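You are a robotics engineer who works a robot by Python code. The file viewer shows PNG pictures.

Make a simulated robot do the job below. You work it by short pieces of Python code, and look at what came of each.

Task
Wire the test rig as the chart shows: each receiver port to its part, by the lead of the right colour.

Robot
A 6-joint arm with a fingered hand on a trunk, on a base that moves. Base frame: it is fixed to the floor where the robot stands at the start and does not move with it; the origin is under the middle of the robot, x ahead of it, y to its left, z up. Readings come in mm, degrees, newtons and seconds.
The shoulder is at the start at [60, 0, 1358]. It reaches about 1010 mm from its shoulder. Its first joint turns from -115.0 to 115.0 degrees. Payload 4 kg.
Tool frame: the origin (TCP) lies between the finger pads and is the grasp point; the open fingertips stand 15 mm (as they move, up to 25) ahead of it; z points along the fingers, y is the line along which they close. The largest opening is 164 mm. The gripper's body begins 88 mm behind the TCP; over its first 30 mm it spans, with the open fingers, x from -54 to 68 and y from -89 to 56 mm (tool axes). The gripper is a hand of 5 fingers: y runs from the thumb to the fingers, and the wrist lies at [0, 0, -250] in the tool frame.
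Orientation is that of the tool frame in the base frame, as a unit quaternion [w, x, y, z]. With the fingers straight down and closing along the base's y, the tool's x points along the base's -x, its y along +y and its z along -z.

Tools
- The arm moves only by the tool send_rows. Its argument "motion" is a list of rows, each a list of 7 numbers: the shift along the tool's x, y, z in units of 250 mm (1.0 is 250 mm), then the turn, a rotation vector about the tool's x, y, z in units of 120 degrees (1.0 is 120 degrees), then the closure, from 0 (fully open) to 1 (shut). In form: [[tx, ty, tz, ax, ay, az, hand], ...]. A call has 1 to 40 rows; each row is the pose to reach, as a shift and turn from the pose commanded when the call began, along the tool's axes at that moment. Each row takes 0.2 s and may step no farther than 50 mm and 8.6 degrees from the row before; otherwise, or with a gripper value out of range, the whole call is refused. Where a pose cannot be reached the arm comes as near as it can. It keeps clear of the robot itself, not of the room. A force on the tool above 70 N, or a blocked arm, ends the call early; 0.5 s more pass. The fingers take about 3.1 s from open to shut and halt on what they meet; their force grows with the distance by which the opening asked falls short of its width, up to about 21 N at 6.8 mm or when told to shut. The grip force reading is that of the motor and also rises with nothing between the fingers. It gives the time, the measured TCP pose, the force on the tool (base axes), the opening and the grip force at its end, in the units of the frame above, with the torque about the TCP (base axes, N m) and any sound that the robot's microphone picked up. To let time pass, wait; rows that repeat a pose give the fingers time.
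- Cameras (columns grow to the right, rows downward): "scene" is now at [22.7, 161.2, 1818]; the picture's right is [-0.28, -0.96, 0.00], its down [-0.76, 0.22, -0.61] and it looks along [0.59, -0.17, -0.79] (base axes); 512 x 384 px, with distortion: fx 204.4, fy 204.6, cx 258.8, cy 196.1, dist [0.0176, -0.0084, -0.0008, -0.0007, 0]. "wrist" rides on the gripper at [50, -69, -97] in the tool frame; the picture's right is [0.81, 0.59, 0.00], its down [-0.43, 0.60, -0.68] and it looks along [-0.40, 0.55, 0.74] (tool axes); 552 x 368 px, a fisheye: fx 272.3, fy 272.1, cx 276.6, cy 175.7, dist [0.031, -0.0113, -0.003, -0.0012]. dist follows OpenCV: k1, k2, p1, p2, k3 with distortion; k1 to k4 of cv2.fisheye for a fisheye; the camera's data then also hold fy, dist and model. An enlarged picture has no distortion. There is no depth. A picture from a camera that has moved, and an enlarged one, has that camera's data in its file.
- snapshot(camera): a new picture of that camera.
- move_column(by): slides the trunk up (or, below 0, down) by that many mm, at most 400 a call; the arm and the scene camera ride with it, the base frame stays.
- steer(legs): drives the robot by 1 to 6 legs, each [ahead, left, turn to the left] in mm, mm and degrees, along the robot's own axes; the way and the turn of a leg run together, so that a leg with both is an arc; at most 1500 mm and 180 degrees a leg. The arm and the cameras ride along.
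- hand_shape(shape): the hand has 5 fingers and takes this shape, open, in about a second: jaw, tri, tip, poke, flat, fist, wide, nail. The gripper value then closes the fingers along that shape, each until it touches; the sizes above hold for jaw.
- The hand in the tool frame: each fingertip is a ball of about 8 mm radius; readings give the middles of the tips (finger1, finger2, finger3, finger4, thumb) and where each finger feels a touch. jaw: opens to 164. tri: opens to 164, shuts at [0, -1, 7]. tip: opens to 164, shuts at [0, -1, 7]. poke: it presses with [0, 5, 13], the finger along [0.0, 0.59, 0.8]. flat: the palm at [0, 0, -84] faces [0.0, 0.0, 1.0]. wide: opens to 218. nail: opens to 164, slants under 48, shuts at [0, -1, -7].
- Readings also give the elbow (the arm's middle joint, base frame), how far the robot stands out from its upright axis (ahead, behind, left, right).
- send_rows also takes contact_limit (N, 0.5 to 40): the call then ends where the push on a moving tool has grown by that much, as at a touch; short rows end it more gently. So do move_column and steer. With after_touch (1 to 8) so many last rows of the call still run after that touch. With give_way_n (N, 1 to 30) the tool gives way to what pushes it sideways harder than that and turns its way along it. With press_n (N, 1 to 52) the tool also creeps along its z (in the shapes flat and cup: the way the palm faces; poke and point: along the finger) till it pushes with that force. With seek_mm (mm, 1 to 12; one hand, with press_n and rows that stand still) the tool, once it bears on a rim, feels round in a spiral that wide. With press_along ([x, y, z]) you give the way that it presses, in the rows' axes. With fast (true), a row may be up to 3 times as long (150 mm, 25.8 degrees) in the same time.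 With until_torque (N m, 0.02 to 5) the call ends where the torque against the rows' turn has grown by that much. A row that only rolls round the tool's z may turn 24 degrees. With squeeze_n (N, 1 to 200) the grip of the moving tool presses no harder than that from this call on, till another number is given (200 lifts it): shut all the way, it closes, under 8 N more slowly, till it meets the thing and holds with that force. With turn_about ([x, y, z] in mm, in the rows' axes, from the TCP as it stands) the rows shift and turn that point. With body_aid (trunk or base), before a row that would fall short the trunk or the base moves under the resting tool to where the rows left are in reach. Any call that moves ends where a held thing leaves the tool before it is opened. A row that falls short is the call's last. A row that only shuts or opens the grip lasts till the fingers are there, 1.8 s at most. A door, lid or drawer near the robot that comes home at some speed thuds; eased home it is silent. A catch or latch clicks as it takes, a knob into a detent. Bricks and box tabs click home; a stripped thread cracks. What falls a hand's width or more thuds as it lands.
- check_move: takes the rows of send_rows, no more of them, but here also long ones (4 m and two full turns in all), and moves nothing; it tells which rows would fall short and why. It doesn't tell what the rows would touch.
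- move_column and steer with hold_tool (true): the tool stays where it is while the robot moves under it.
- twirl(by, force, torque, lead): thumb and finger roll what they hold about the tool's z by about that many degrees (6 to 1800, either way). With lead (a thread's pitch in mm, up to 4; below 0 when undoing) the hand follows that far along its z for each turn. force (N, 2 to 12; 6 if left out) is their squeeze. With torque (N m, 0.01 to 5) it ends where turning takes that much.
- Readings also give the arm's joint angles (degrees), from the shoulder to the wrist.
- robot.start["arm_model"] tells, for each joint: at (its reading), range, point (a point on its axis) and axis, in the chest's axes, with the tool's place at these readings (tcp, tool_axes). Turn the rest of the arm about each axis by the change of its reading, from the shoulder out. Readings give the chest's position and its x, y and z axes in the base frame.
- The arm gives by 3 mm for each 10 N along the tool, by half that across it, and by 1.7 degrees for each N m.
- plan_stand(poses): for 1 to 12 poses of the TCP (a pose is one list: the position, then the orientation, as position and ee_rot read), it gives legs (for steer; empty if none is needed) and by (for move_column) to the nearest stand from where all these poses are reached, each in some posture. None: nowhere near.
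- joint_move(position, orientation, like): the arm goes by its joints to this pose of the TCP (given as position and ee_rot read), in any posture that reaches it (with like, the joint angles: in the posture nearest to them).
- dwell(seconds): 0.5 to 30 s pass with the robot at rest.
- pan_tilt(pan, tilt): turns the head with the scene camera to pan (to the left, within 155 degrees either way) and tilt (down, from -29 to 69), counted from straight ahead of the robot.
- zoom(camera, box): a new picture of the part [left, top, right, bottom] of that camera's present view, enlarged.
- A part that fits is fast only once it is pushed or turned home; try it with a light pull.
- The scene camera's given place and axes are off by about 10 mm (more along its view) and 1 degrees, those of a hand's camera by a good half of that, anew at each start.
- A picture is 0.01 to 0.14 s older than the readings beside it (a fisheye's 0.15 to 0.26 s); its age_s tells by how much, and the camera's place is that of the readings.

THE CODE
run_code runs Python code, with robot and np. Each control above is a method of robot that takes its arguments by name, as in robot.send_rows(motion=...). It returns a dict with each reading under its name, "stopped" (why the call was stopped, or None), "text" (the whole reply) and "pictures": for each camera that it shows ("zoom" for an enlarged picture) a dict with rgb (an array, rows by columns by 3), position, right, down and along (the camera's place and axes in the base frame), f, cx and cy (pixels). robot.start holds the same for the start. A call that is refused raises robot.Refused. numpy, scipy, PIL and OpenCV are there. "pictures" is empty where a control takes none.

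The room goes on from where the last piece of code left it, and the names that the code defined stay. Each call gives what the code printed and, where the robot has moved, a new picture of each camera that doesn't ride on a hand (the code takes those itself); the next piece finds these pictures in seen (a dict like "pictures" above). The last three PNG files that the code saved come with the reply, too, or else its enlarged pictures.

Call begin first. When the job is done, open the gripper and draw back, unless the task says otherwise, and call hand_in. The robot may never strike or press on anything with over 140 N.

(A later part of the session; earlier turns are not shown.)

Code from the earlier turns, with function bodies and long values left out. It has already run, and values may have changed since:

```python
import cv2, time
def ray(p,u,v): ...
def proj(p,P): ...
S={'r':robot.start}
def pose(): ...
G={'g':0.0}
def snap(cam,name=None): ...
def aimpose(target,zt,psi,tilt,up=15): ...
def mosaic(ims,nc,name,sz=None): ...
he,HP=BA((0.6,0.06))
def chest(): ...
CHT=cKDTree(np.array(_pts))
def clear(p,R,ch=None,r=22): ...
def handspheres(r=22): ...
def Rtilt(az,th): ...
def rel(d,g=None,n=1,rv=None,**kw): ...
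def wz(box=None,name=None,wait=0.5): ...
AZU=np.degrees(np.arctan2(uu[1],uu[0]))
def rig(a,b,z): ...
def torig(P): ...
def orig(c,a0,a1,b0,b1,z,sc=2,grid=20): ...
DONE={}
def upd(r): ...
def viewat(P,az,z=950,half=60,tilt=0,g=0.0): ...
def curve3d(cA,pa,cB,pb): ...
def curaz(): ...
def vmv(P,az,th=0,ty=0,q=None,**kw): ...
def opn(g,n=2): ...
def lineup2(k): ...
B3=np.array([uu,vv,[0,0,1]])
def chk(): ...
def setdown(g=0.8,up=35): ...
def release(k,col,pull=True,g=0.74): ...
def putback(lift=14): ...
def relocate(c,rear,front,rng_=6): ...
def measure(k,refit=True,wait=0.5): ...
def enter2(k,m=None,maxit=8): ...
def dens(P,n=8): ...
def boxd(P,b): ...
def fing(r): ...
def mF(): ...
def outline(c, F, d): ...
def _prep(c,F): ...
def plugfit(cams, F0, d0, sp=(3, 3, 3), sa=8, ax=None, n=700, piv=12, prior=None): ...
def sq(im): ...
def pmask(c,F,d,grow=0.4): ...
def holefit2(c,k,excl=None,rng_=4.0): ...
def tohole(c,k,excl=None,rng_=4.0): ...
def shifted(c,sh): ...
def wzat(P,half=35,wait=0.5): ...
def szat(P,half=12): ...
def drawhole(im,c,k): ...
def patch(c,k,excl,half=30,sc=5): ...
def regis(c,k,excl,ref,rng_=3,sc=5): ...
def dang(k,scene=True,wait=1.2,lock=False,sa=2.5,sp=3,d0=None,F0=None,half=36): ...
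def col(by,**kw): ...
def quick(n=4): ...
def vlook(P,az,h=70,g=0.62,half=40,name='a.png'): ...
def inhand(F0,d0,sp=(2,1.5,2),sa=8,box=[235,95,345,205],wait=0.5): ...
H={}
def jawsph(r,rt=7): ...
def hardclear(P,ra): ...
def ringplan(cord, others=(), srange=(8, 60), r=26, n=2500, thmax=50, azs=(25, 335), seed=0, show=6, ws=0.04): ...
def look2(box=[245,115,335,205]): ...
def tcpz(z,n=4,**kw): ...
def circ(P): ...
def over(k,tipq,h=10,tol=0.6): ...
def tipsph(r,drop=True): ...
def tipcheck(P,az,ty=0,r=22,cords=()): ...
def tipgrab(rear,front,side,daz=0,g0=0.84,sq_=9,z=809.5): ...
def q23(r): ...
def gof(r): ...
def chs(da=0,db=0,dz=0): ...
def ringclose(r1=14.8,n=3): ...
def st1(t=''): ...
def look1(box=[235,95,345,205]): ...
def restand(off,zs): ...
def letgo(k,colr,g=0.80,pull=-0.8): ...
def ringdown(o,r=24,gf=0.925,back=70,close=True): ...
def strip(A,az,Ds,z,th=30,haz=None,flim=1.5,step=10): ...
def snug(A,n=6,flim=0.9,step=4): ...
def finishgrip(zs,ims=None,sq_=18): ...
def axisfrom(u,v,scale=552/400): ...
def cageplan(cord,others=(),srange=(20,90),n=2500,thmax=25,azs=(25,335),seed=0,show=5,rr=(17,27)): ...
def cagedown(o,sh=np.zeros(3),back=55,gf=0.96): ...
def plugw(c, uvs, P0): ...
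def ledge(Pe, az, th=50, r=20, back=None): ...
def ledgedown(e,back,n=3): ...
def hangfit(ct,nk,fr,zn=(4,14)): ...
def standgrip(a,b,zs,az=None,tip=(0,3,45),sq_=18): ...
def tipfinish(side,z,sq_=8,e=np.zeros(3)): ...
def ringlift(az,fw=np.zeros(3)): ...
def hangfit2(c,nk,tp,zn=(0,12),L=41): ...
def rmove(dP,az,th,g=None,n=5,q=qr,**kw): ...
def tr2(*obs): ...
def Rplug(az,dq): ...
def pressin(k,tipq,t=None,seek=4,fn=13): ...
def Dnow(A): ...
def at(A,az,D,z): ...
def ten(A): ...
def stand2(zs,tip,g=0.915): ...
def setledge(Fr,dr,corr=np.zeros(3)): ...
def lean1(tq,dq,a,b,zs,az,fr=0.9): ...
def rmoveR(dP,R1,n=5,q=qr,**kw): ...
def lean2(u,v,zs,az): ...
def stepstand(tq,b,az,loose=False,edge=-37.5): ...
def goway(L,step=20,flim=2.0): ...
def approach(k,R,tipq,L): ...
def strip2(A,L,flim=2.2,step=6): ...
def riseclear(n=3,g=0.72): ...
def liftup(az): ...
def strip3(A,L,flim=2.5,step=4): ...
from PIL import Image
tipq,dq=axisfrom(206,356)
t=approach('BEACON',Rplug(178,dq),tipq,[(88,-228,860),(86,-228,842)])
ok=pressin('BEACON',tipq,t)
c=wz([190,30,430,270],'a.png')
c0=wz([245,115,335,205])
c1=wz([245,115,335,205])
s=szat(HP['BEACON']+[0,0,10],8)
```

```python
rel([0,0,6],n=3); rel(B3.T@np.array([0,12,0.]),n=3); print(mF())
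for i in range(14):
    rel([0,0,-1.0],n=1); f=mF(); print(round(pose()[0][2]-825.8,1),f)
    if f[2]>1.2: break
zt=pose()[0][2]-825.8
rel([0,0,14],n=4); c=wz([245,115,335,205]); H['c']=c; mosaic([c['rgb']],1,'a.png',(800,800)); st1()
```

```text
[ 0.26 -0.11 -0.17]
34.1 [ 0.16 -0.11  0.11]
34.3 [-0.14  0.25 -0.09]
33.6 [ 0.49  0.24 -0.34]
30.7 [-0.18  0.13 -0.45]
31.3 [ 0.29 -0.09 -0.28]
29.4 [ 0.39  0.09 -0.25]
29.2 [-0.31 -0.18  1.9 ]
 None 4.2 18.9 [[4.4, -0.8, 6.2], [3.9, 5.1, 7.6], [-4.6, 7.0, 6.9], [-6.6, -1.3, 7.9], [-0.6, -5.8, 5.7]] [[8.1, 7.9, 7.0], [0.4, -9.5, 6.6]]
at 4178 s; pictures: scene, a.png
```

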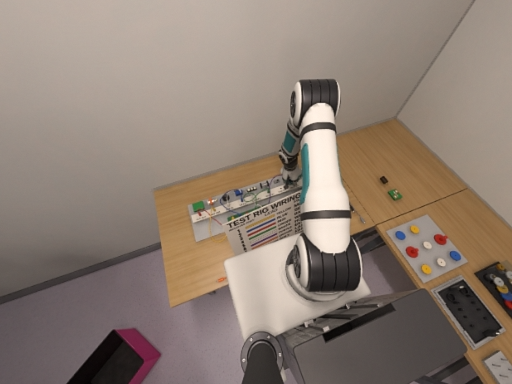

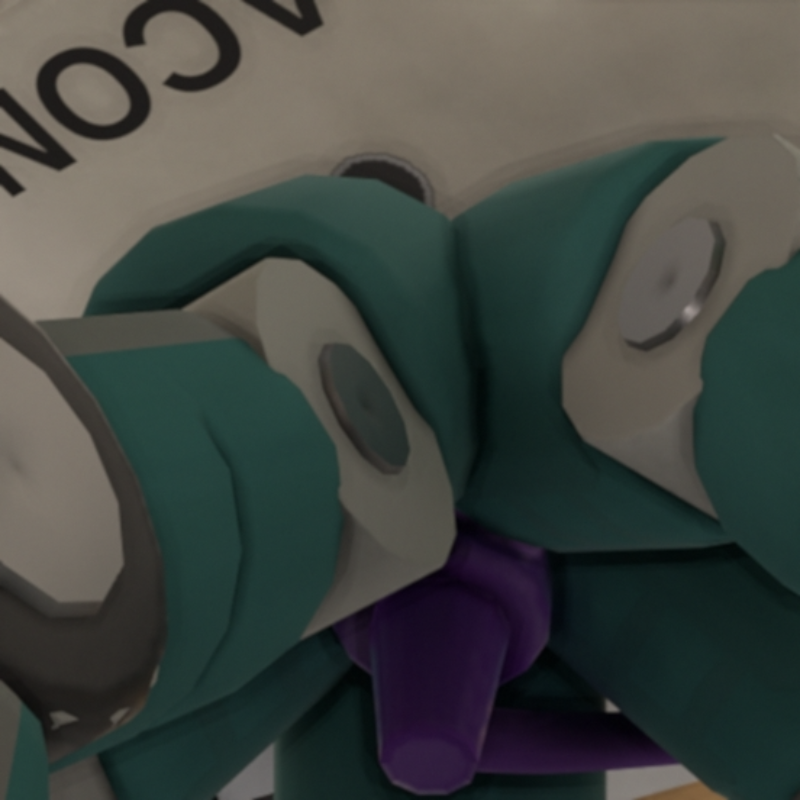

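```python
H['tipz']=29.5; tipq,dq=axisfrom(214,382)
t=approach('BEACON',Rplug(178,dq),tipq,[(86,-228,843)])
```

```text
neck [ -3.3   1.7 -12.5] ring [-0.8  0.9  6.7] tip [ 1.5  0.2 29.5] tilt 7.7
(86, -228, 843) [ 0.07  0.25 -0.42] None
tip [ 0.1 -0.3 16. ] hole 67
tip [ 0.4  0.2 13.2] hole 65
at 4181 s; pictures: scene, a.png
```

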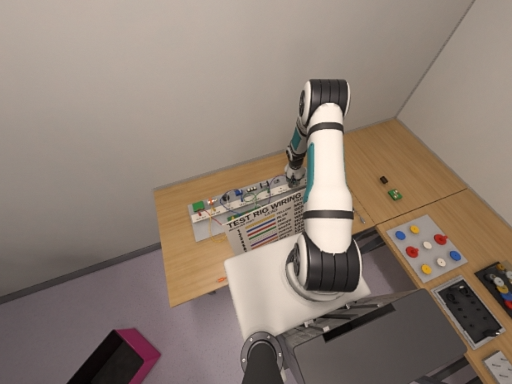

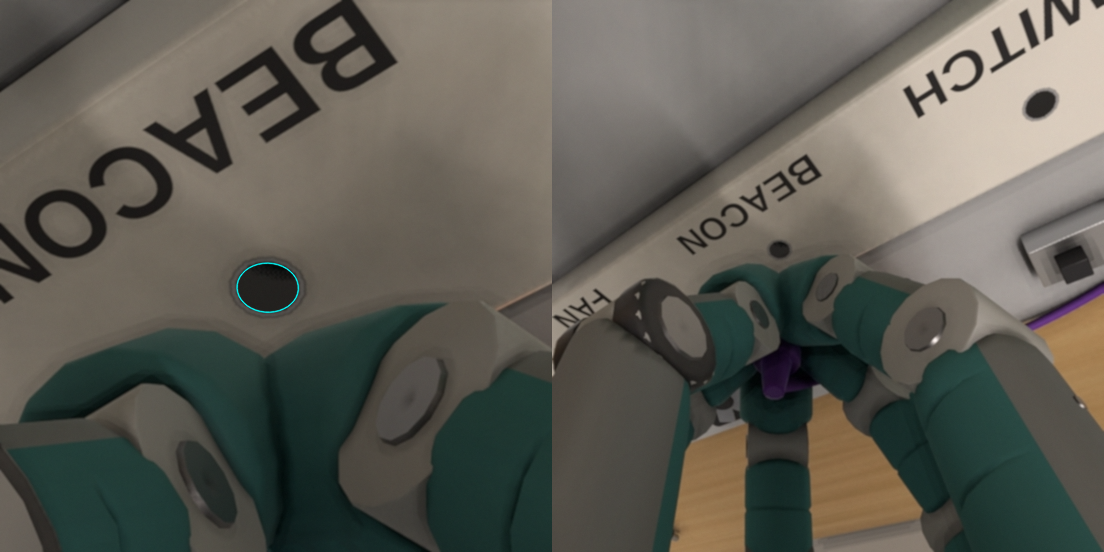

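```python
def feelin(t,fz=3.0,n=14,maxd=11):
    z0=pose()[0][2]-t[2]; H['z0']=z0; rel([-t[0],-t[1],-(t[2]-2.0)],n=5); S['heard']=None; f=mF()
    for i in range(n):
        lat=np.clip(f[:2]*0.2,-0.6,0.6) if np.linalg.norm(f[:2])>0.7 else np.zeros(2)
        rel(B3.T@np.r_[lat,-1.2],n=2); f=mF(); d=z0-pose()[0][2]; print(round(d,1),f,S['heard'])
        if f[2]>fz or S['heard'] or d>maxd: break
    return d,f
d,f=feelin(t)
```

```text
-0.3 [-0.03 -0.18  0.31] None
1.1 [-0.1   0.07  0.02] None
0.3 [-0.27 -0.4   2.19] None
0.6 [-2.28 -0.13  5.34] None
at 4188 s; pictures: scene
```

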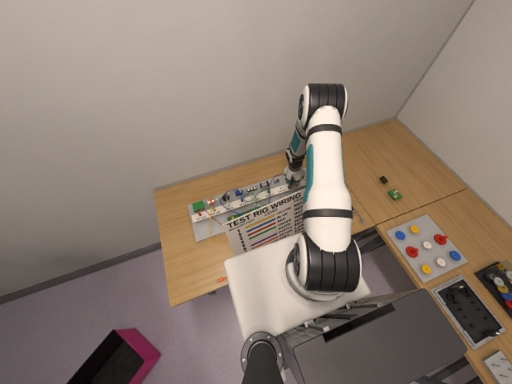

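```python
rel(B3.T@np.array([-0.7,0.3,0.8]),n=2); print(mF())
p0=pose()[0]; al=[float(x) for x in pose()[1].T@[0,0,-1]]; S['heard']=None
r=upd(robot.send_rows(motion=[[0,0,0,0,0,0,1.0]]*3,press_n=14,seek_mm=3,press_along=al)); print(r['text'][:500])
print(r['stopped'],'depth',round(H['z0']-pose()[0][2],1),B3@(pose()[0]-p0),mF(),S['heard'],S['r']['finger_gap'],S['r']['finger_force']); c=wz([245,115,335,205],'a.png')
```

```text
[-1.36 -0.59 -0.45]
   >> heard: snap
t: 4194.7
position: [784.3, -105.2, 846.8]
ee_rot: [0.071, 0.634, 0.77, -0.019]
wrist_force: [-1.0, -1.8, 0.9]
mean force: [-0.98, -0.42, 6.17]
torque: [0.0, 0.04, -0.02]
finger_gap: 4.3
finger_force: 17.9
shape: jaw
fingertips: [[8.0, -3.5, 6.1], [8.1, 7.9, 7.0], [-8.1, 10.3, 7.3], [-10.7, -3.6, 7.3], [-0.4, -8.2, 6.5]]
touch: [[3.9, -1.7, 5.5], [4.2, 5.8, 7.0], [-4.9, 7.6, 7.1], [-7.6, -0.2, 6.5], [0.2, -4.2, 6.0]]
joint angles: [22.1, 64.9, 0.0, 95.8, -24.4, 14.5, 2.0]
elbow: [591.0, -43.2, 1
stopped in row 3: it sank and bears again, or is held from two sides; the commanded pose is now the measured one depth 8.9 [ 0.    0.92 -6.7 ] [-1.05 -0.19  6.17] heard: snap 4.3 17.9
at 4195 s; pictures: scene, a.png
```

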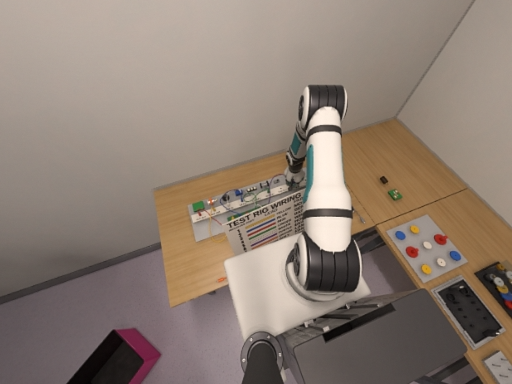

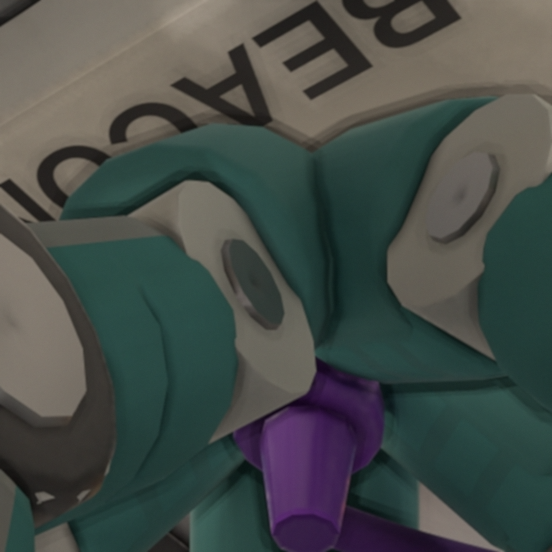

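```python
letgo('BEACON','purple',g=0.80); riseclear(); print(DONE); c=szat(rig(80,-150,830),35)
```

```text
pull [ 0.13 -0.95 -2.71] tcp z 847.0 None
open [-0.05  0.09  0.11] None
None [0.04 0.27 0.23]
[0.15 0.08 0.1 ] None
clear [-0.12  0.28 -0.2 ]
{'5': 'white', 'BATTERY': 'red', '3': 'red', 'HORN': 'white', 'SERVO': 'blue', '2': 'blue', 'WINCH': 'green', '4': 'green', 'MOTOR': 'yellow', '1': 'yellow', '6': 'purple', 'BEACON': 'purple'}
at 4213 s; pictures: scene, a.png, b.png
```

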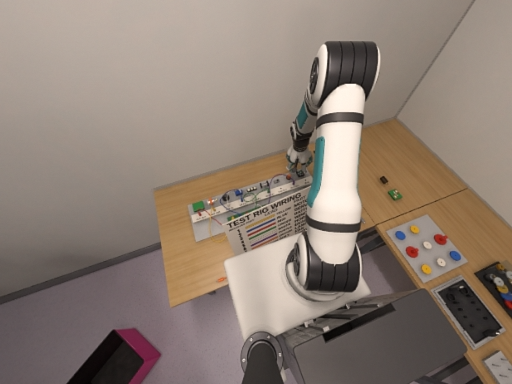

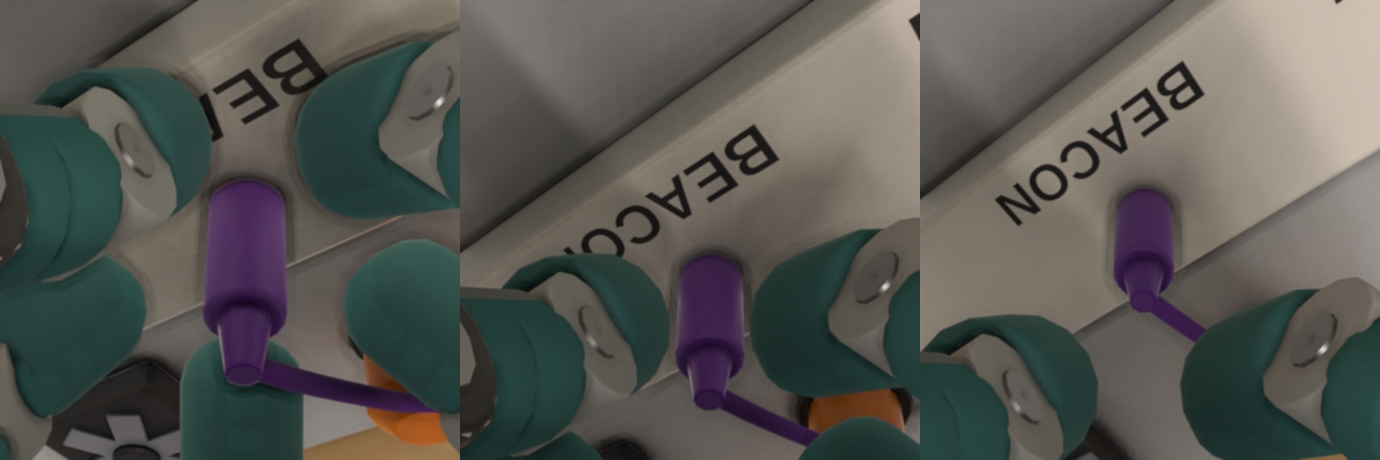

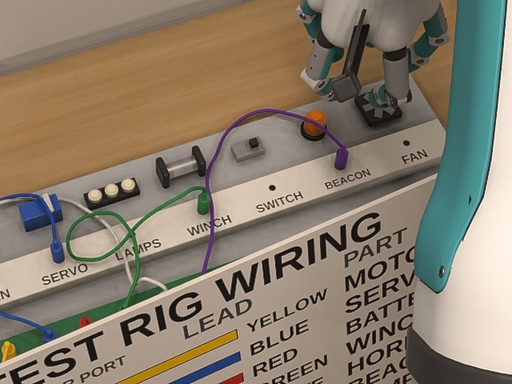

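```python
c=szat(rig(80,10,840),16)
```

```text
at 4213 s; pictures: b.png
```

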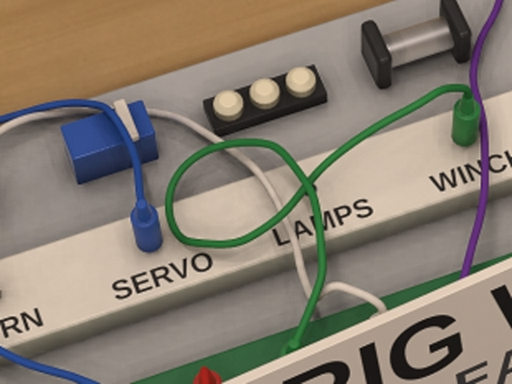

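```python
cS=c
goway([((90,-200,1000),170)])
p,R=aimpose(rig(80,10,845),985,AZU+180-90,0,up=14); print(torig(p),clear(p,R,r=80))
p,R=aimpose(rig(80,10,845),985,AZU+90-90,0,up=14); print(torig(p),clear(p,R,r=80))
p,R=aimpose(rig(80,10,845),985,AZU+270-90,0,up=14); print(torig(p),clear(p,R,r=80))
```

```text
(90, -200, 1000) 170 [-0.13 -0.16 -0.22] 0.1 None None
[ 43.61  36.52 985.  ] {'q': array([ -5.,  40., 119.,   0.,  22.,   4.]), 'm': 28.4, 'chart': 54.0, 'wall': 211.0, 'table': 170.0}
[106.52  46.39 985.  ] {'q': array([ -6.,  45., 106.,   0.,  28.,  94.]), 'm': 40.5, 'chart': 122.0, 'wall': 132.0, 'table': 170.0}
[ 53.48 -26.39 985.  ] {'q': array([  3.,  41., 117.,   0.,  23., -94.]), 'm': 30.2, 'chart': 60.0, 'wall': 185.0, 'table': 170.0}
at 4214 s; pictures: scene
```

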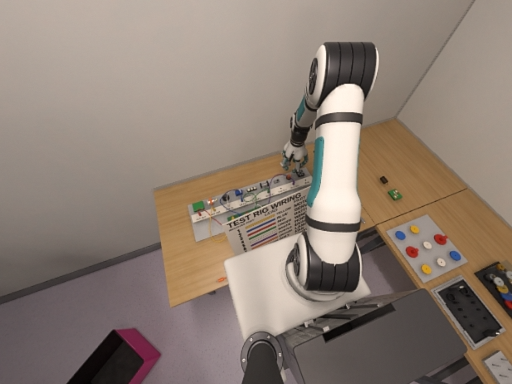

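```python
opn(0.5,2)
cA=viewat(rig(80,10,845),180,z=985,half=75,g=0.5); cB=viewat(rig(80,10,845),90,z=985,half=75,g=0.5)
mosaic([cA['rgb'],cB['rgb']],2,'a.png'); print(cA['rgb'].shape,torig(cA['position']),torig(cB['position']))
print(proj(cA,HP['LAMPS']),proj(cB,HP['LAMPS']))
```

```text
(552, 552, 3) [ -31.16   80.91 1082.74] [ 149.62  125.97 1080.2 ]
[255.77 298.87] [299.39 284.69]
at 4221 s; pictures: scene, a.png
```

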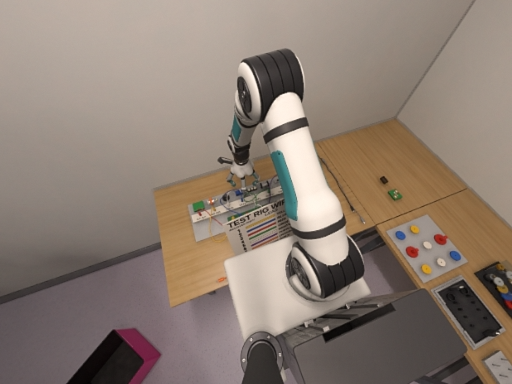

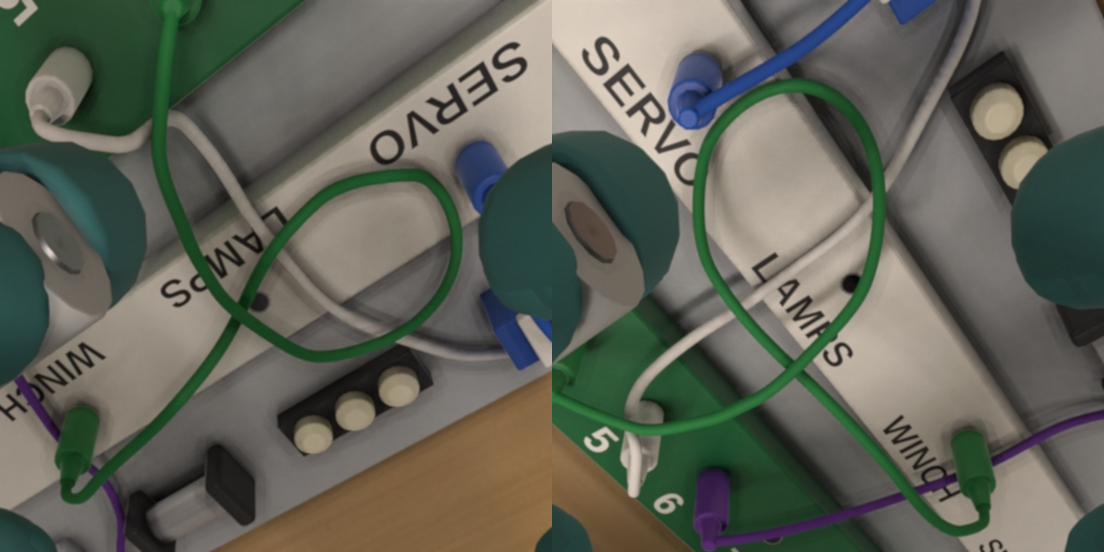

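```python
gA=[(160,130),(170,210),(205,280),(250,322),(320,356),(400,335),(450,280),(455,220),(420,177),(350,183),(290,225),(250,295),(215,360),(150,440),(80,497)]
gB=[(0,398),(50,420),(110,430),(190,410),(245,370),(295,315),(325,230),(320,150),(290,100),(240,86),(180,112),(150,180),(152,250),(190,310),(245,370),(310,440),(370,505),(410,528),(432,515)]
print(curve3d(cA,gA[:6],cB,gB[:8]).round(1)); print(curve3d(cA,gA[6:9],cB,gB[6:12]).round(1)); print(curve3d(cA,gA[9:],cB,gB[10:]).round(1))
wA=[(110,147),(165,118),(205,160),(255,225),(300,280),(350,320),(420,345),(500,355)]
wB=[(82,490),(80,410),(110,360),(180,315),(250,255),(320,205),(370,115),(420,10)]
print(curve3d(cA,wA,cB,wB).round(1))
sA=[(295,345),(322,290),(322,230),(305,180),(275,148),(235,143),(190,165),(170,205),(185,238),(230,244),(275,222),(330,165),(400,112),(455,90)]
print(curve3d(cS,sA[:7],cB,gB[:10]).round(1)); print(curve3d(cS,sA[7:],cB,gB[8:]).round(1))
```

```text
[[ 17.8  20.8 868.3   0. ]
 [ 33.9  10.8 869.3   0.1]
 [ 54.2   5.8 868.6   0. ]
 [ 72.7   7.  865.6   0. ]
 [ 95.   15.7 862.6   0. ]
 [ 59.6  51.5 933.2   0. ]]
[[112.6  53.6 833.    0.1]
 [ 96.4  63.6 832.8   0. ]
 [ 87.4  60.1 814.2   0. ]]
[[ 65.1  46.1 842.7   0.1]
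 [ 62.5  28.  849.9   0. ]
 [ 67.4  11.  862.4   0.1]
 [ 72.8  -5.  873.8   0.2]
 [ 78.  -31.5 883.6   0. ]
 [ 88.4 -70.  872.3   0.2]]
[[ 12.6  10.8 874.    0.1]
 [ 20.   19.2 852.2   0. ]
 [ 27.1  27.2 876.9   0. ]
 [ 72.4   9.6 808.7   0. ]
 [ 45.1  39.  919.7   0. ]
 [105.1  22.3 835.5   0. ]
 [ 82.3  48.2 904.2   0. ]
 [ 74.8  63.3 934.6   1.8]]
[[ 86.8   9.8 674.3   0.1]
 [ 16.3  18.1 864.5   0.1]
 [ 40.7   9.  869.9   0. ]
 [ 68.2   6.6 867.3   0. ]
 [ 83.4  14.7 875.5   0. ]
 [ 66.   37.1 919.8   0.1]
 [ 54.2  60.  934.2   0.1]]
[[100.5  60.8 826.7   0. ]
 [ 80.9  60.2 828.4   0. ]
 [103.2  34.1 768.1   0.1]
 [ 62.1  23.5 850.5   0.2]
 [ 70.7  -6.1 868.6   0.2]
 [ 77.6 -41.3 881.3   0.1]
 [ 84.9 -70.4 872.1   0. ]]
at 4221 s; pictures: none, as the robot has not moved
```

```python
opn(0.72,2)
goway([((100,-120,1020),130),((60,-300,1020),180),((-20,-400,1010),180)],step=35)
p,R=pose(); print(clear(p,R))
C_,h=chest()
for d in (0,-70,-140,-220):
    dv=np.array([np.cos(np.radians(h)),np.sin(np.radians(h)),0])*d; print(d,clear(p+dv,R,(C_+dv,h),r=30))
```

```text
(100, -120, 1020) 130 [ 0.16  0.04 -0.31] 0.1 None None
(60, -300, 1020) 180 [-0.12  0.21  0.14] 0.0 None None
(-20, -400, 1010) 180 [-0.09 -0.03  0.29] 0.1 None None
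{'q': array([ 46.,  46.,  97.,   0.,  37., -48.]), 'm': 43.9, 'chart': 112.0, 'wall': 321.0, 'table': 203.1}
0 {'q': array([ 46.,  46.,  97.,   0.,  37., -48.]), 'm': 43.9, 'chart': 112.0, 'wall': 315.0, 'table': 203.0}
-70 {'q': array([ 46.,  46.,  97.,   0.,  37., -48.]), 'm': 43.9, 'chart': 112.0, 'wall': 385.0, 'table': 203.0}
-140 {'q': array([ 46.,  46.,  97.,   0.,  37., -48.]), 'm': 43.9, 'chart': 130.0, 'wall': 454.0, 'table': 203.0}
-220 {'q': array([ 46.,  46.,  97.,   0.,  37., -48.]), 'm': 43.9, 'chart': 154.0, 'wall': 534.0, 'table': 203.0}
at 4230 s; pictures: scene
```

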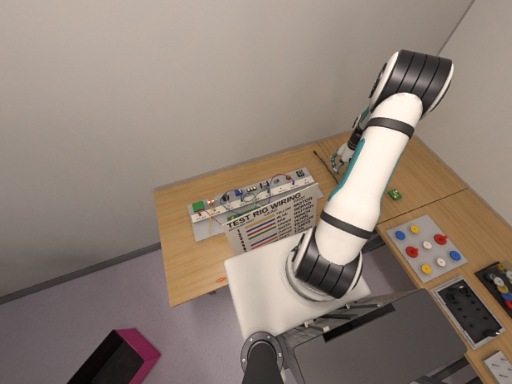

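```python
r=upd(robot.steer(legs=[[-220,0,0]])); print(r['stopped'],r['robot x, y, heading'],torig(pose()[0]),torig(chest()[0]))
c=szat(rig(-240,-30,805),70); cO=c
```

```text
None [-12.3, -46.5, 12.2] [-237.61 -395.97 1017.4 ] [-677.22   10.72 1349.  ]
at 4233 s; pictures: scene, b.png
```

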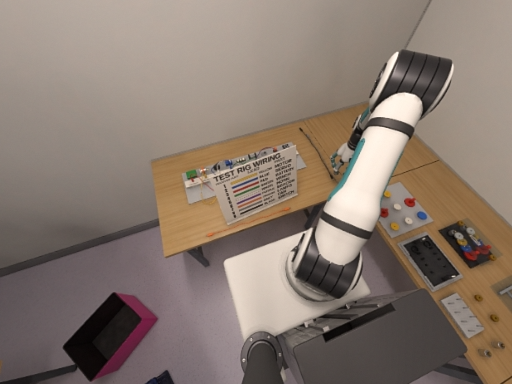

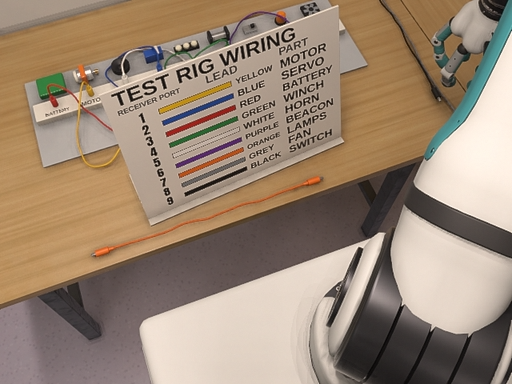

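```python
c=szat(rig(-250,-140,808),14)
im=orig(c,-300,-180,-230,-60,808,sc=4); Image.fromarray(im).save('a.png')
for az in (180,0):
    R=Rtilt(AZU+az,0)
    for z in (809,870,950): print(az,z,clear(rig(-252,-140,z+7),R,r=22))
p,R=aimpose(rig(-252,-140,808),930,AZU+180-90,0,up=14); print(torig(p),clear(p,R,r=22))
```

```text
180 809 {'q': array([ 22.,  64., 112.,   0.,   3., -22.]), 'm': 34.5, 'chart': 14.0, 'wall': 553.0, 'table': 1.0}
180 870 {'q': array([ 22.,  54., 119.,   0.,   7., -22.]), 'm': 28.2, 'chart': 34.0, 'wall': 553.0, 'table': 62.0}
180 950 {'q': array([ 22.,  41., 125.,   0.,  14., -22.]), 'm': 22.0, 'chart': 60.0, 'wall': 553.0, 'table': 142.0}
0 809 {'q': array([ 22.,  64., 112.,   0.,   3., 158.]), 'm': 14.3, 'chart': 4.0, 'wall': 514.0, 'table': 1.0}
0 870 {'q': array([ 22.,  54., 119.,   0.,   7., 158.]), 'm': 14.3, 'chart': 24.0, 'wall': 514.0, 'table': 62.0}
0 950 {'q': array([ 22.,  41., 125.,   0.,  14., 158.]), 'm': 14.3, 'chart': 50.0, 'wall': 514.0, 'table': 142.0}
[-280.38 -119.3   930.  ] {'q': array([ 20.,  44., 129.,   0.,   7., -21.]), 'm': 18.2, 'chart': 76.0, 'wall': 581.0, 'table': 115.0}
at 4233 s; pictures: b.png, a.png
```

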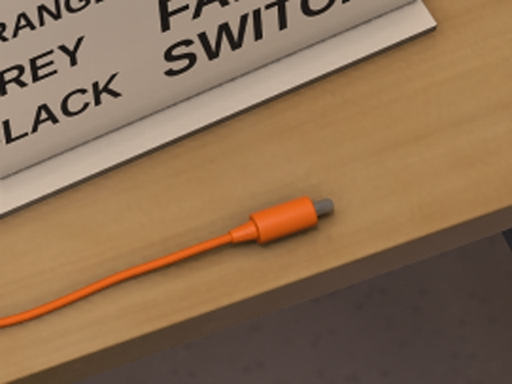

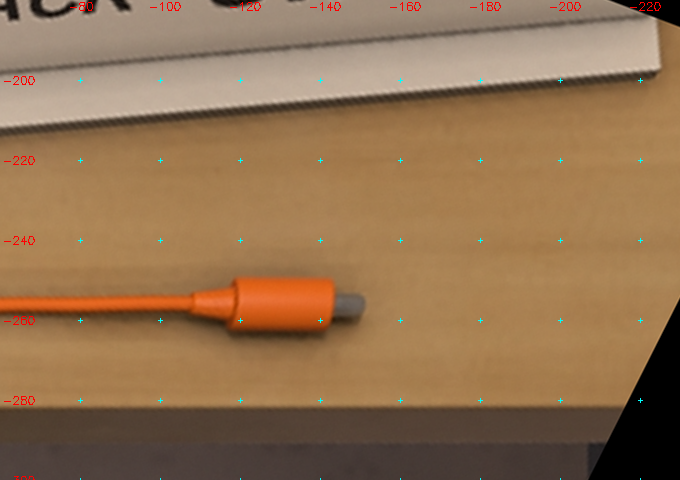

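```python
R=Rtilt(AZU+180,0); p=rig(-256,-131,816); hs_=handspheres(22); P=hs_[:,:3]@R.T+p; dd=CHT.query(P)[0]-hs_[:,3]; j=np.argsort(dd)[:3]; print(hs_[j].round(0),dd[j].round(0),torig(CHT.data[CHT.query(P[j])[1]]).round(0))
upd(robot.hand_shape(shape='tip')); G['g']=0.0; opn(0.6,3)
goway([((-280,-300,990),180)],step=35)
c=viewat(rig(-256,-131,808),180,z=930,half=50,g=0.6)
rear,front=relocate(c,(-256,-119),(-256,-143),8)
```

```text
[[ 31.  43. -42.  11.]
 [-31.  43. -42.  11.]
 [ 25.  34. -28.   9.]] [17. 22. 23.] [[-188. -100.  847.]
 [-182. -162.  847.]
 [-191. -100.  838.]]
(-280, -300, 990) 180 [ 0.04  0.19 -0.27] 0.0 None None
found [-255.46 -118.84] [-255.65 -142.83] 40
at 4241 s; pictures: scene, a.png
```

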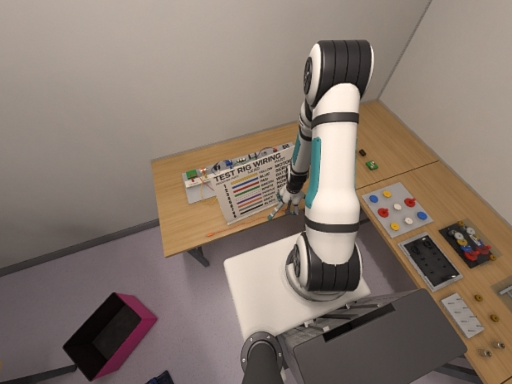

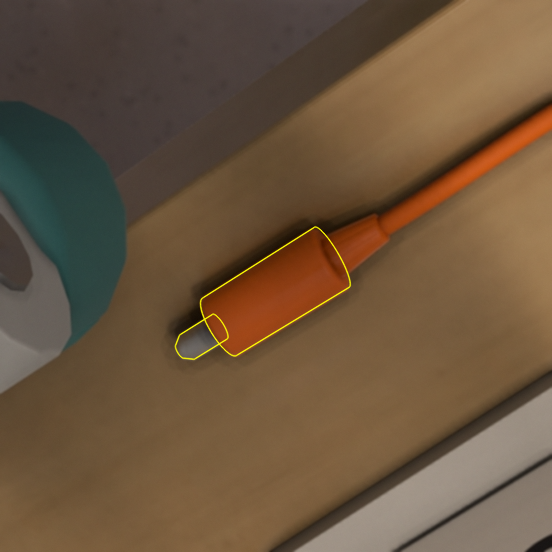

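```python
S['heard']=None
tipgrab(rear,front,+1,daz=0,g0=0.85,sq_=8); print(curaz(),torig(pose()[0]),mF())
```

```text
hand az -180.4412872150575 {'q': array([ 21.,  64., 113.,   0.,   3., -21.]), 'm': 33.8, 'chart': 9.0, 'wall': 548.0, 'table': 1.5} outer [-290.  -19.  826.] [-291. -243.  826.]
fit (array([-255.66, -117.8 ]), array([-255.28, -141.8 ])) 27 err [-2.04 -1.52  0.  ]
True [828. 809. 809. 828. 811.] None
shut gap 10.2 ff 8.4 f2 [7.1 9.8 5.7] f3 [-6.8  9.7  5.8]
[None, [6.4, 4.4, 7.9], [-5.9, 5.5, 8.4], None, [-0.2, -6.7, 8.1]] [-0.35 -0.64  0.1 ]
in hand: centre [ 0.3 -2.3  7.8] pitch -9.0 d [-0.98 -0.1  -0.16] inl 17 gap 9.7 ff 8.1
None [None, [6.7, 5.1, 7.8], [-7.1, 6.1, 8.1], None, [0.3, -7.2, 7.7]]
179.519267519141 [-253.04 -131.66  841.5 ] [-0.21  0.23 -0.14]
at 4253 s; pictures: scene, a.png
```

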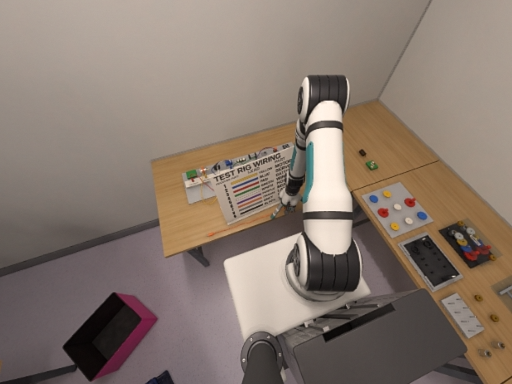

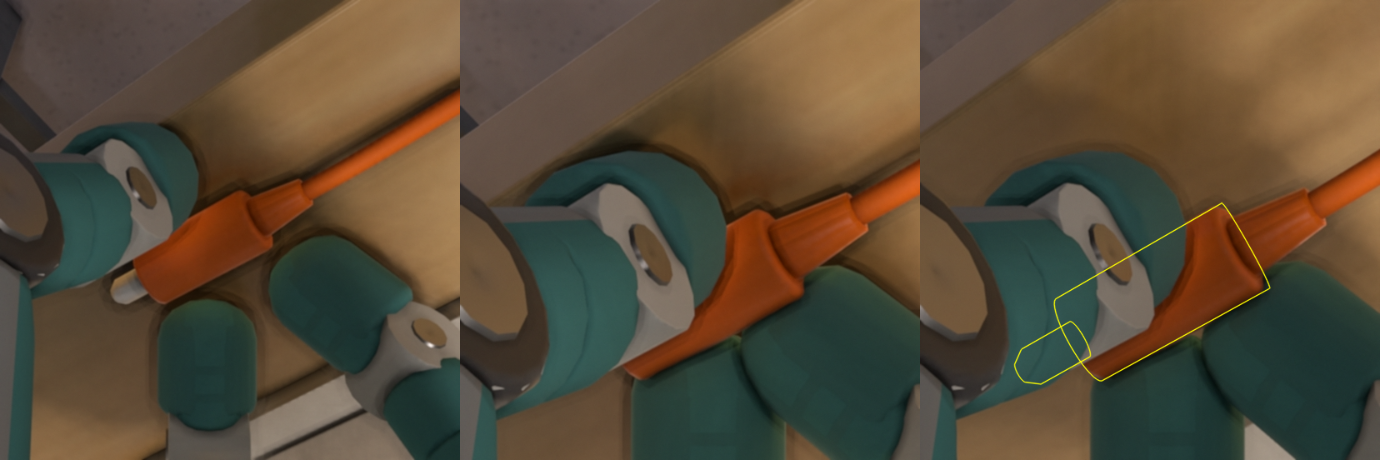

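```python
qt=np.array([0,-1.5,7.])
def tipway(L,step=14,flim=1.5):
    for P,az in L:
        r=vmv(rig(*P),az,0,0,qt,step=step,astep=5); f=mF(); print(P,az,f,S['r']['finger_gap'],S['r']['finger_force'],S['heard'],r['stopped'])
        if np.linalg.norm(f)>flim or r['stopped'] or S['heard'] or S['r']['finger_gap']<6: raise RuntimeError('stop')
tipway([((-250,-200,828),182),((-243,-300,828),184),((-238,-390,830),190)])
c=szat(rig(-240,-200,805),60); im=inhand([-12,-1,9],[-1,0,0]); mosaic([c['rgb'],im],2,'a.png',(640,480))
p,R=pose(); C_,h=chest()
for d in (0,70,140,220):
    dv=np.array([np.cos(np.radians(h)),np.sin(np.radians(h)),0])*d; print(d,clear(p,R,(C_+dv,h),r=22))
```

```text
(-250, -200, 828) 182 [0.09 0.28 0.05] 9.7 8.5 None None
(-243, -300, 828) 184 [-0.16  1.11 -0.2 ] 9.7 8.2 None None
(-238, -390, 830) 190 [-0.16  0.06  0.07] 9.9 7.9 None None
in hand: centre [-0.5 -2.   9.5] pitch -4.0 d [-1.   -0.01 -0.07] inl 16 gap 9.9 ff 8.4
0 {'q': array([ 46.,  70.,  85.,   0.,  25., -57.]), 'm': 55.9, 'chart': 121.0, 'wall': 532.0, 'table': 22.7}
70 {'q': array([ 51.,  66.,  95.,   0.,  19., -63.]), 'm': 52.1, 'chart': 121.0, 'wall': 532.0, 'table': 22.7}
140 {'q': array([ 58.,  64., 103.,   1.,  13., -70.]), 'm': 44.2, 'chart': 121.0, 'wall': 532.0, 'table': 22.7}
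220 {'q': array([ 67.,  62., 109.,   1.,   8., -79.]), 'm': 37.6, 'chart': 121.0, 'wall': 532.0, 'table': 22.7}
at 4262 s; pictures: scene, b.png, a.png
```

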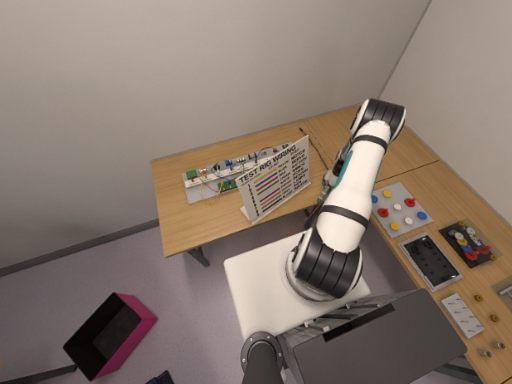

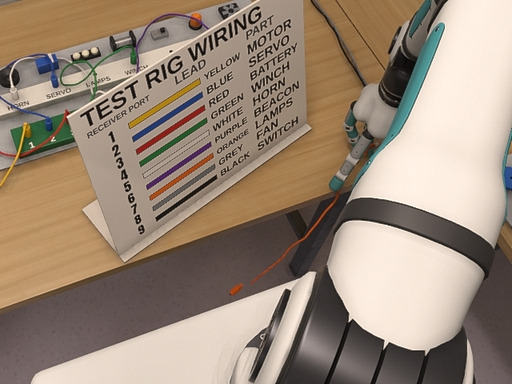

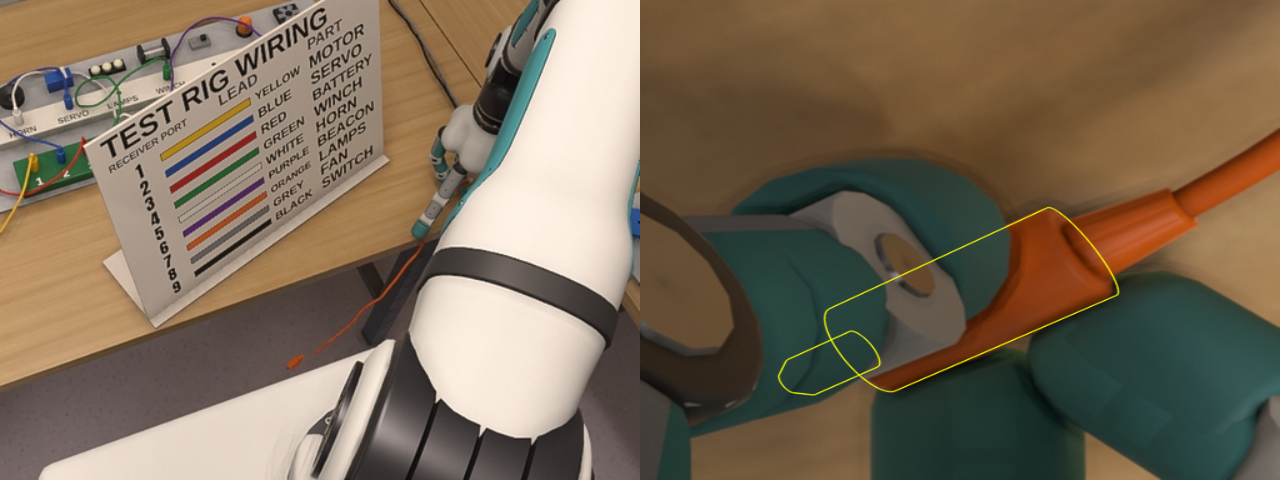

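```python
cN=szat(rig(-200,-60,805),70)
i0=orig(cO,-320,0,-420,300,806,sc=1.5,grid=40); i1=orig(cN,-320,0,-420,300,806,sc=1.5,grid=40)
mosaic([i0,i1],1,'a.png'); w=wz([0,0,551,367],'w.png'); print(mF(),S['r']['finger_gap'],S['r'].get('touch'))
```

```text
[ 0.18  0.15 -0.5 ] 0.0 None
at 4265 s; pictures: scene, b.png, a.png, w.png
```

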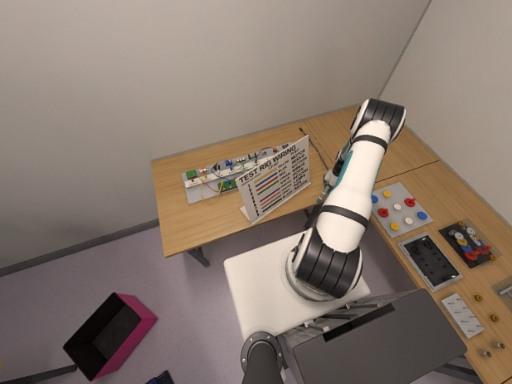

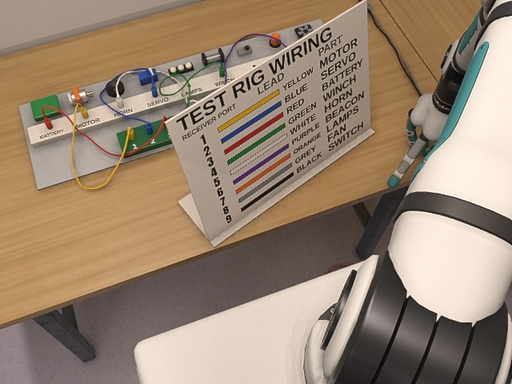

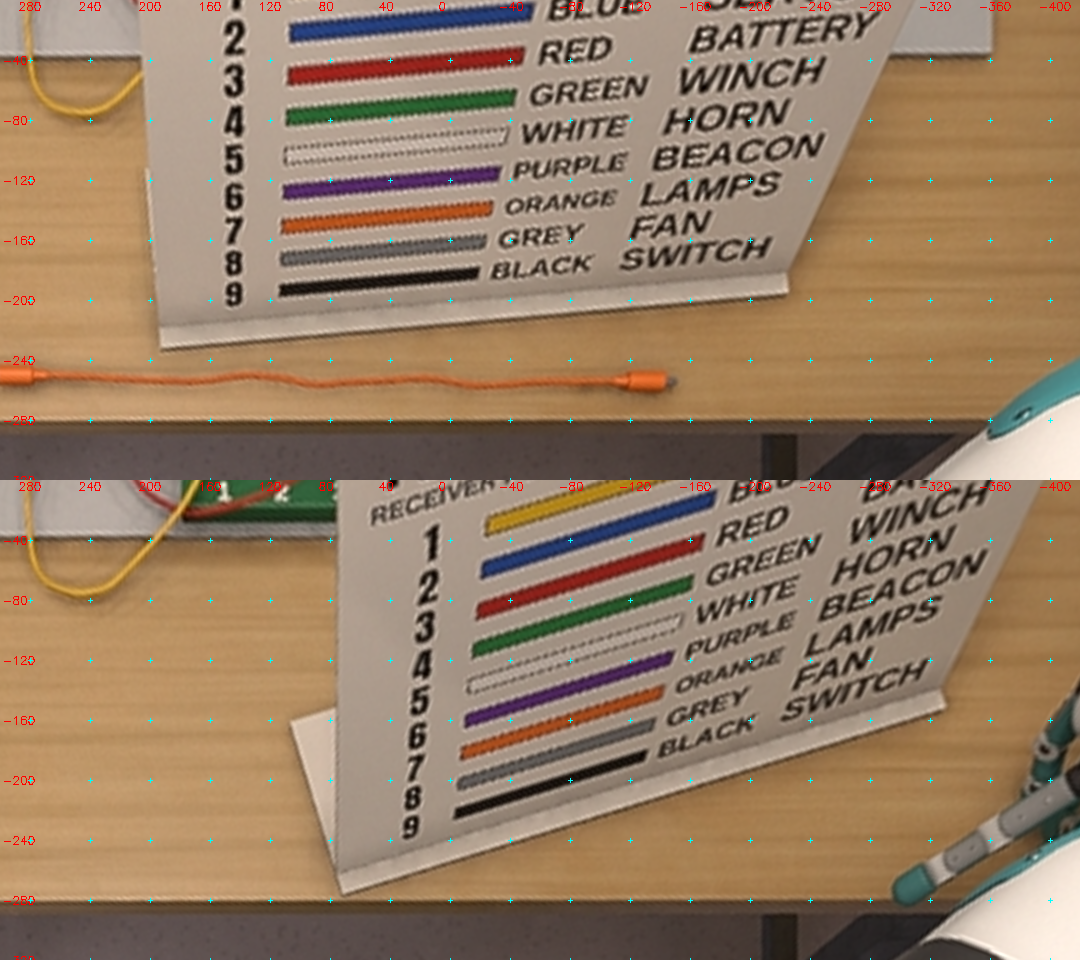

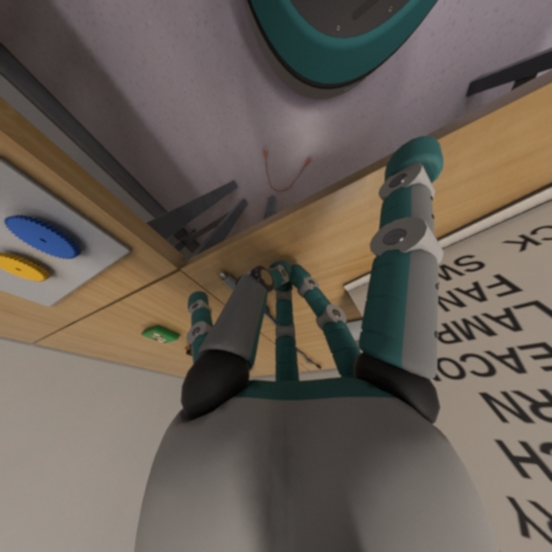

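```python
for uv in [(265,153),(280,190),(308,161)]:
    o,d=ray(w,*uv); P=o+d*(4-o[2])/d[2]; print('floor',P.round(0),torig(P).round(0))
print(S['r']['fingertips'])
CH0=dict(FL=(-232,193),FR=(-196,-225))
R=Rtilt(AZU+90,0); q1=np.array(S['r']['fingertips'][0])
for P in [(-330,-390,900),(-380,-200,900),(-385,10,900),(-385,10,828),(-320,25,828)]: print(P,clear(rig(*P),R,r=22))
print(q1,B3@R@q1)
```

```text
floor [ 383. -381.    4.] [-368. -405.    4.]
floor [ 560. -339.    4.] [-186. -403.    4.]
floor [ 467. -165.    4.] [-238. -212.    4.]
[[100.2, -32.1, 0.6], [6.1, 6.6, 8.4], [-6.0, 4.2, 10.0], [-99.7, -32.3, -0.2], [0.5, -3.8, 6.3]]
(-330, -390, 900) {'q': array([ 54.,  56., 103.,   0.,  21.,  36.]), 'm': 43.9, 'chart': 156.0, 'wall': 611.0, 'table': 85.0}
(-380, -200, 900) {'q': array([  41.,   49.,  133.,  180.,    2., -131.]), 'm': -16.0, 'chart': 161.0, 'wall': 661.0, 'table': 85.0}
(-385, 10, 900) {'q': array([ -0.,  49., 145., 180.,  14., -90.]), 'm': -16.0, 'chart': 148.0, 'wall': 584.0, 'table': 85.0}
(-385, 10, 828) {'q': array([ -0.,  64., 136., 180.,  20., -90.]), 'm': -16.0, 'chart': 124.0, 'wall': 544.0, 'table': 13.0}
(-320, 25, 828) {'q': array([ -3.,  62., 128., 180.,  10., -87.]), 'm': -16.0, 'chart': 62.0, 'wall': 547.0, 'table': 13.0}
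[100.2 -32.1   0.6] [100.2  32.1  -0.6]
at 4265 s; pictures: none, as the robot has not moved
```

```python
rel([0,0,80],n=4)
ims=[]
for pan in (150,-150):
    upd(robot.pan_tilt(pan=pan,tilt=55)); ims.append(snap('scene')['rgb'])
upd(robot.pan_tilt(pan=-20,tilt=60)); mosaic(ims,2,'a.png',(768,576))
```

```text
at 4276 s; pictures: scene, a.png
```

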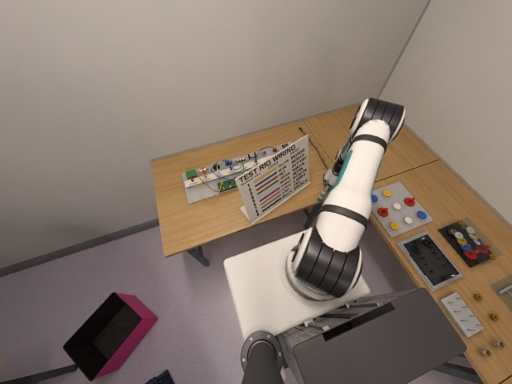

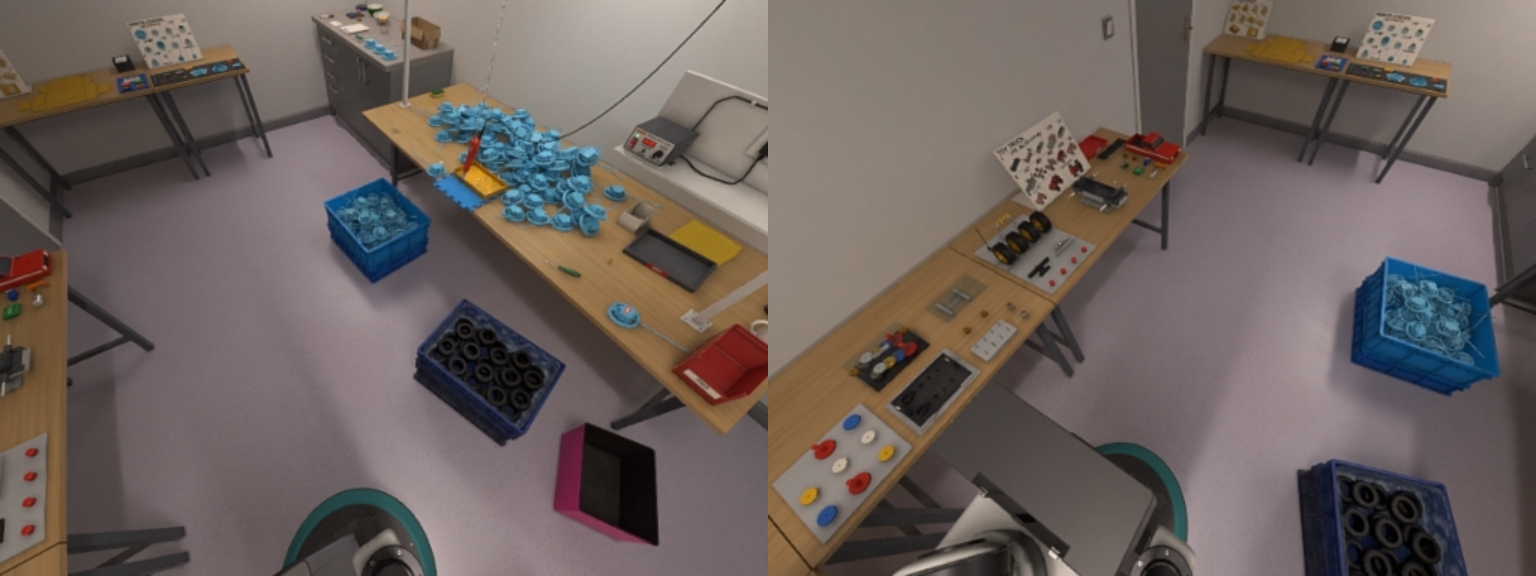

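```python
r=upd(robot.steer(legs=[[-170,0,0]])); print(r['stopped'],r['robot x, y, heading'],torig(pose()[0]),torig(chest()[0]))
R=Rtilt(AZU+90,0)
for P in [(-400,-380,920),(-400,-200,920),(-385,10,920),(-385,10,845),(-305,25,845),(-210,-400,845),(-250,-270,845)]: print(P,clear(rig(*P),R,r=22))
cN=szat(rig(-200,-60,805),60); i1=orig(cN,-320,0,-420,300,806,sc=1.5,grid=40); Image.fromarray(i1).save('a.png')
```

```text
None [-183.0, -79.0, 12.4] [-405.52 -386.17  835.9 ] [-848.1    12.89 1348.9 ]
(-400, -380, 920) {'q': array([45., 58., 92.,  0., 29., 45.]), 'm': 51.5, 'chart': 215.0, 'wall': 681.0, 'table': 105.0}
(-400, -200, 920) {'q': array([ 28.,  50., 114.,   0.,  16.,  61.]), 'm': 32.9, 'chart': 186.0, 'wall': 681.0, 'table': 105.0}
(-385, 10, 920) {'q': array([ -0.,  48., 121.,   0.,  11.,  90.]), 'm': 26.0, 'chart': 155.0, 'wall': 666.0, 'table': 105.0}
(-385, 10, 845) {'q': array([ -0.,  60., 114.,   0.,   6.,  90.]), 'm': 32.7, 'chart': 130.0, 'wall': 666.0, 'table': 30.0}
(-305, 25, 845) {'q': array([ -2.,  64., 100.,   0.,  16.,  91.]), 'm': 47.0, 'chart': 53.0, 'wall': 586.0, 'table': 30.0}
(-210, -400, 845) {'q': array([35., 96., 25.,  0., 59., 55.]), 'm': 22.4, 'chart': 87.0, 'wall': 491.0, 'table': 30.0}
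(-250, -270, 845) {'q': array([27., 74., 72.,  0., 34., 62.]), 'm': 46.9, 'chart': 30.0, 'wall': 531.0, 'table': 30.0}
at 4278 s; pictures: scene, b.png, a.png
```

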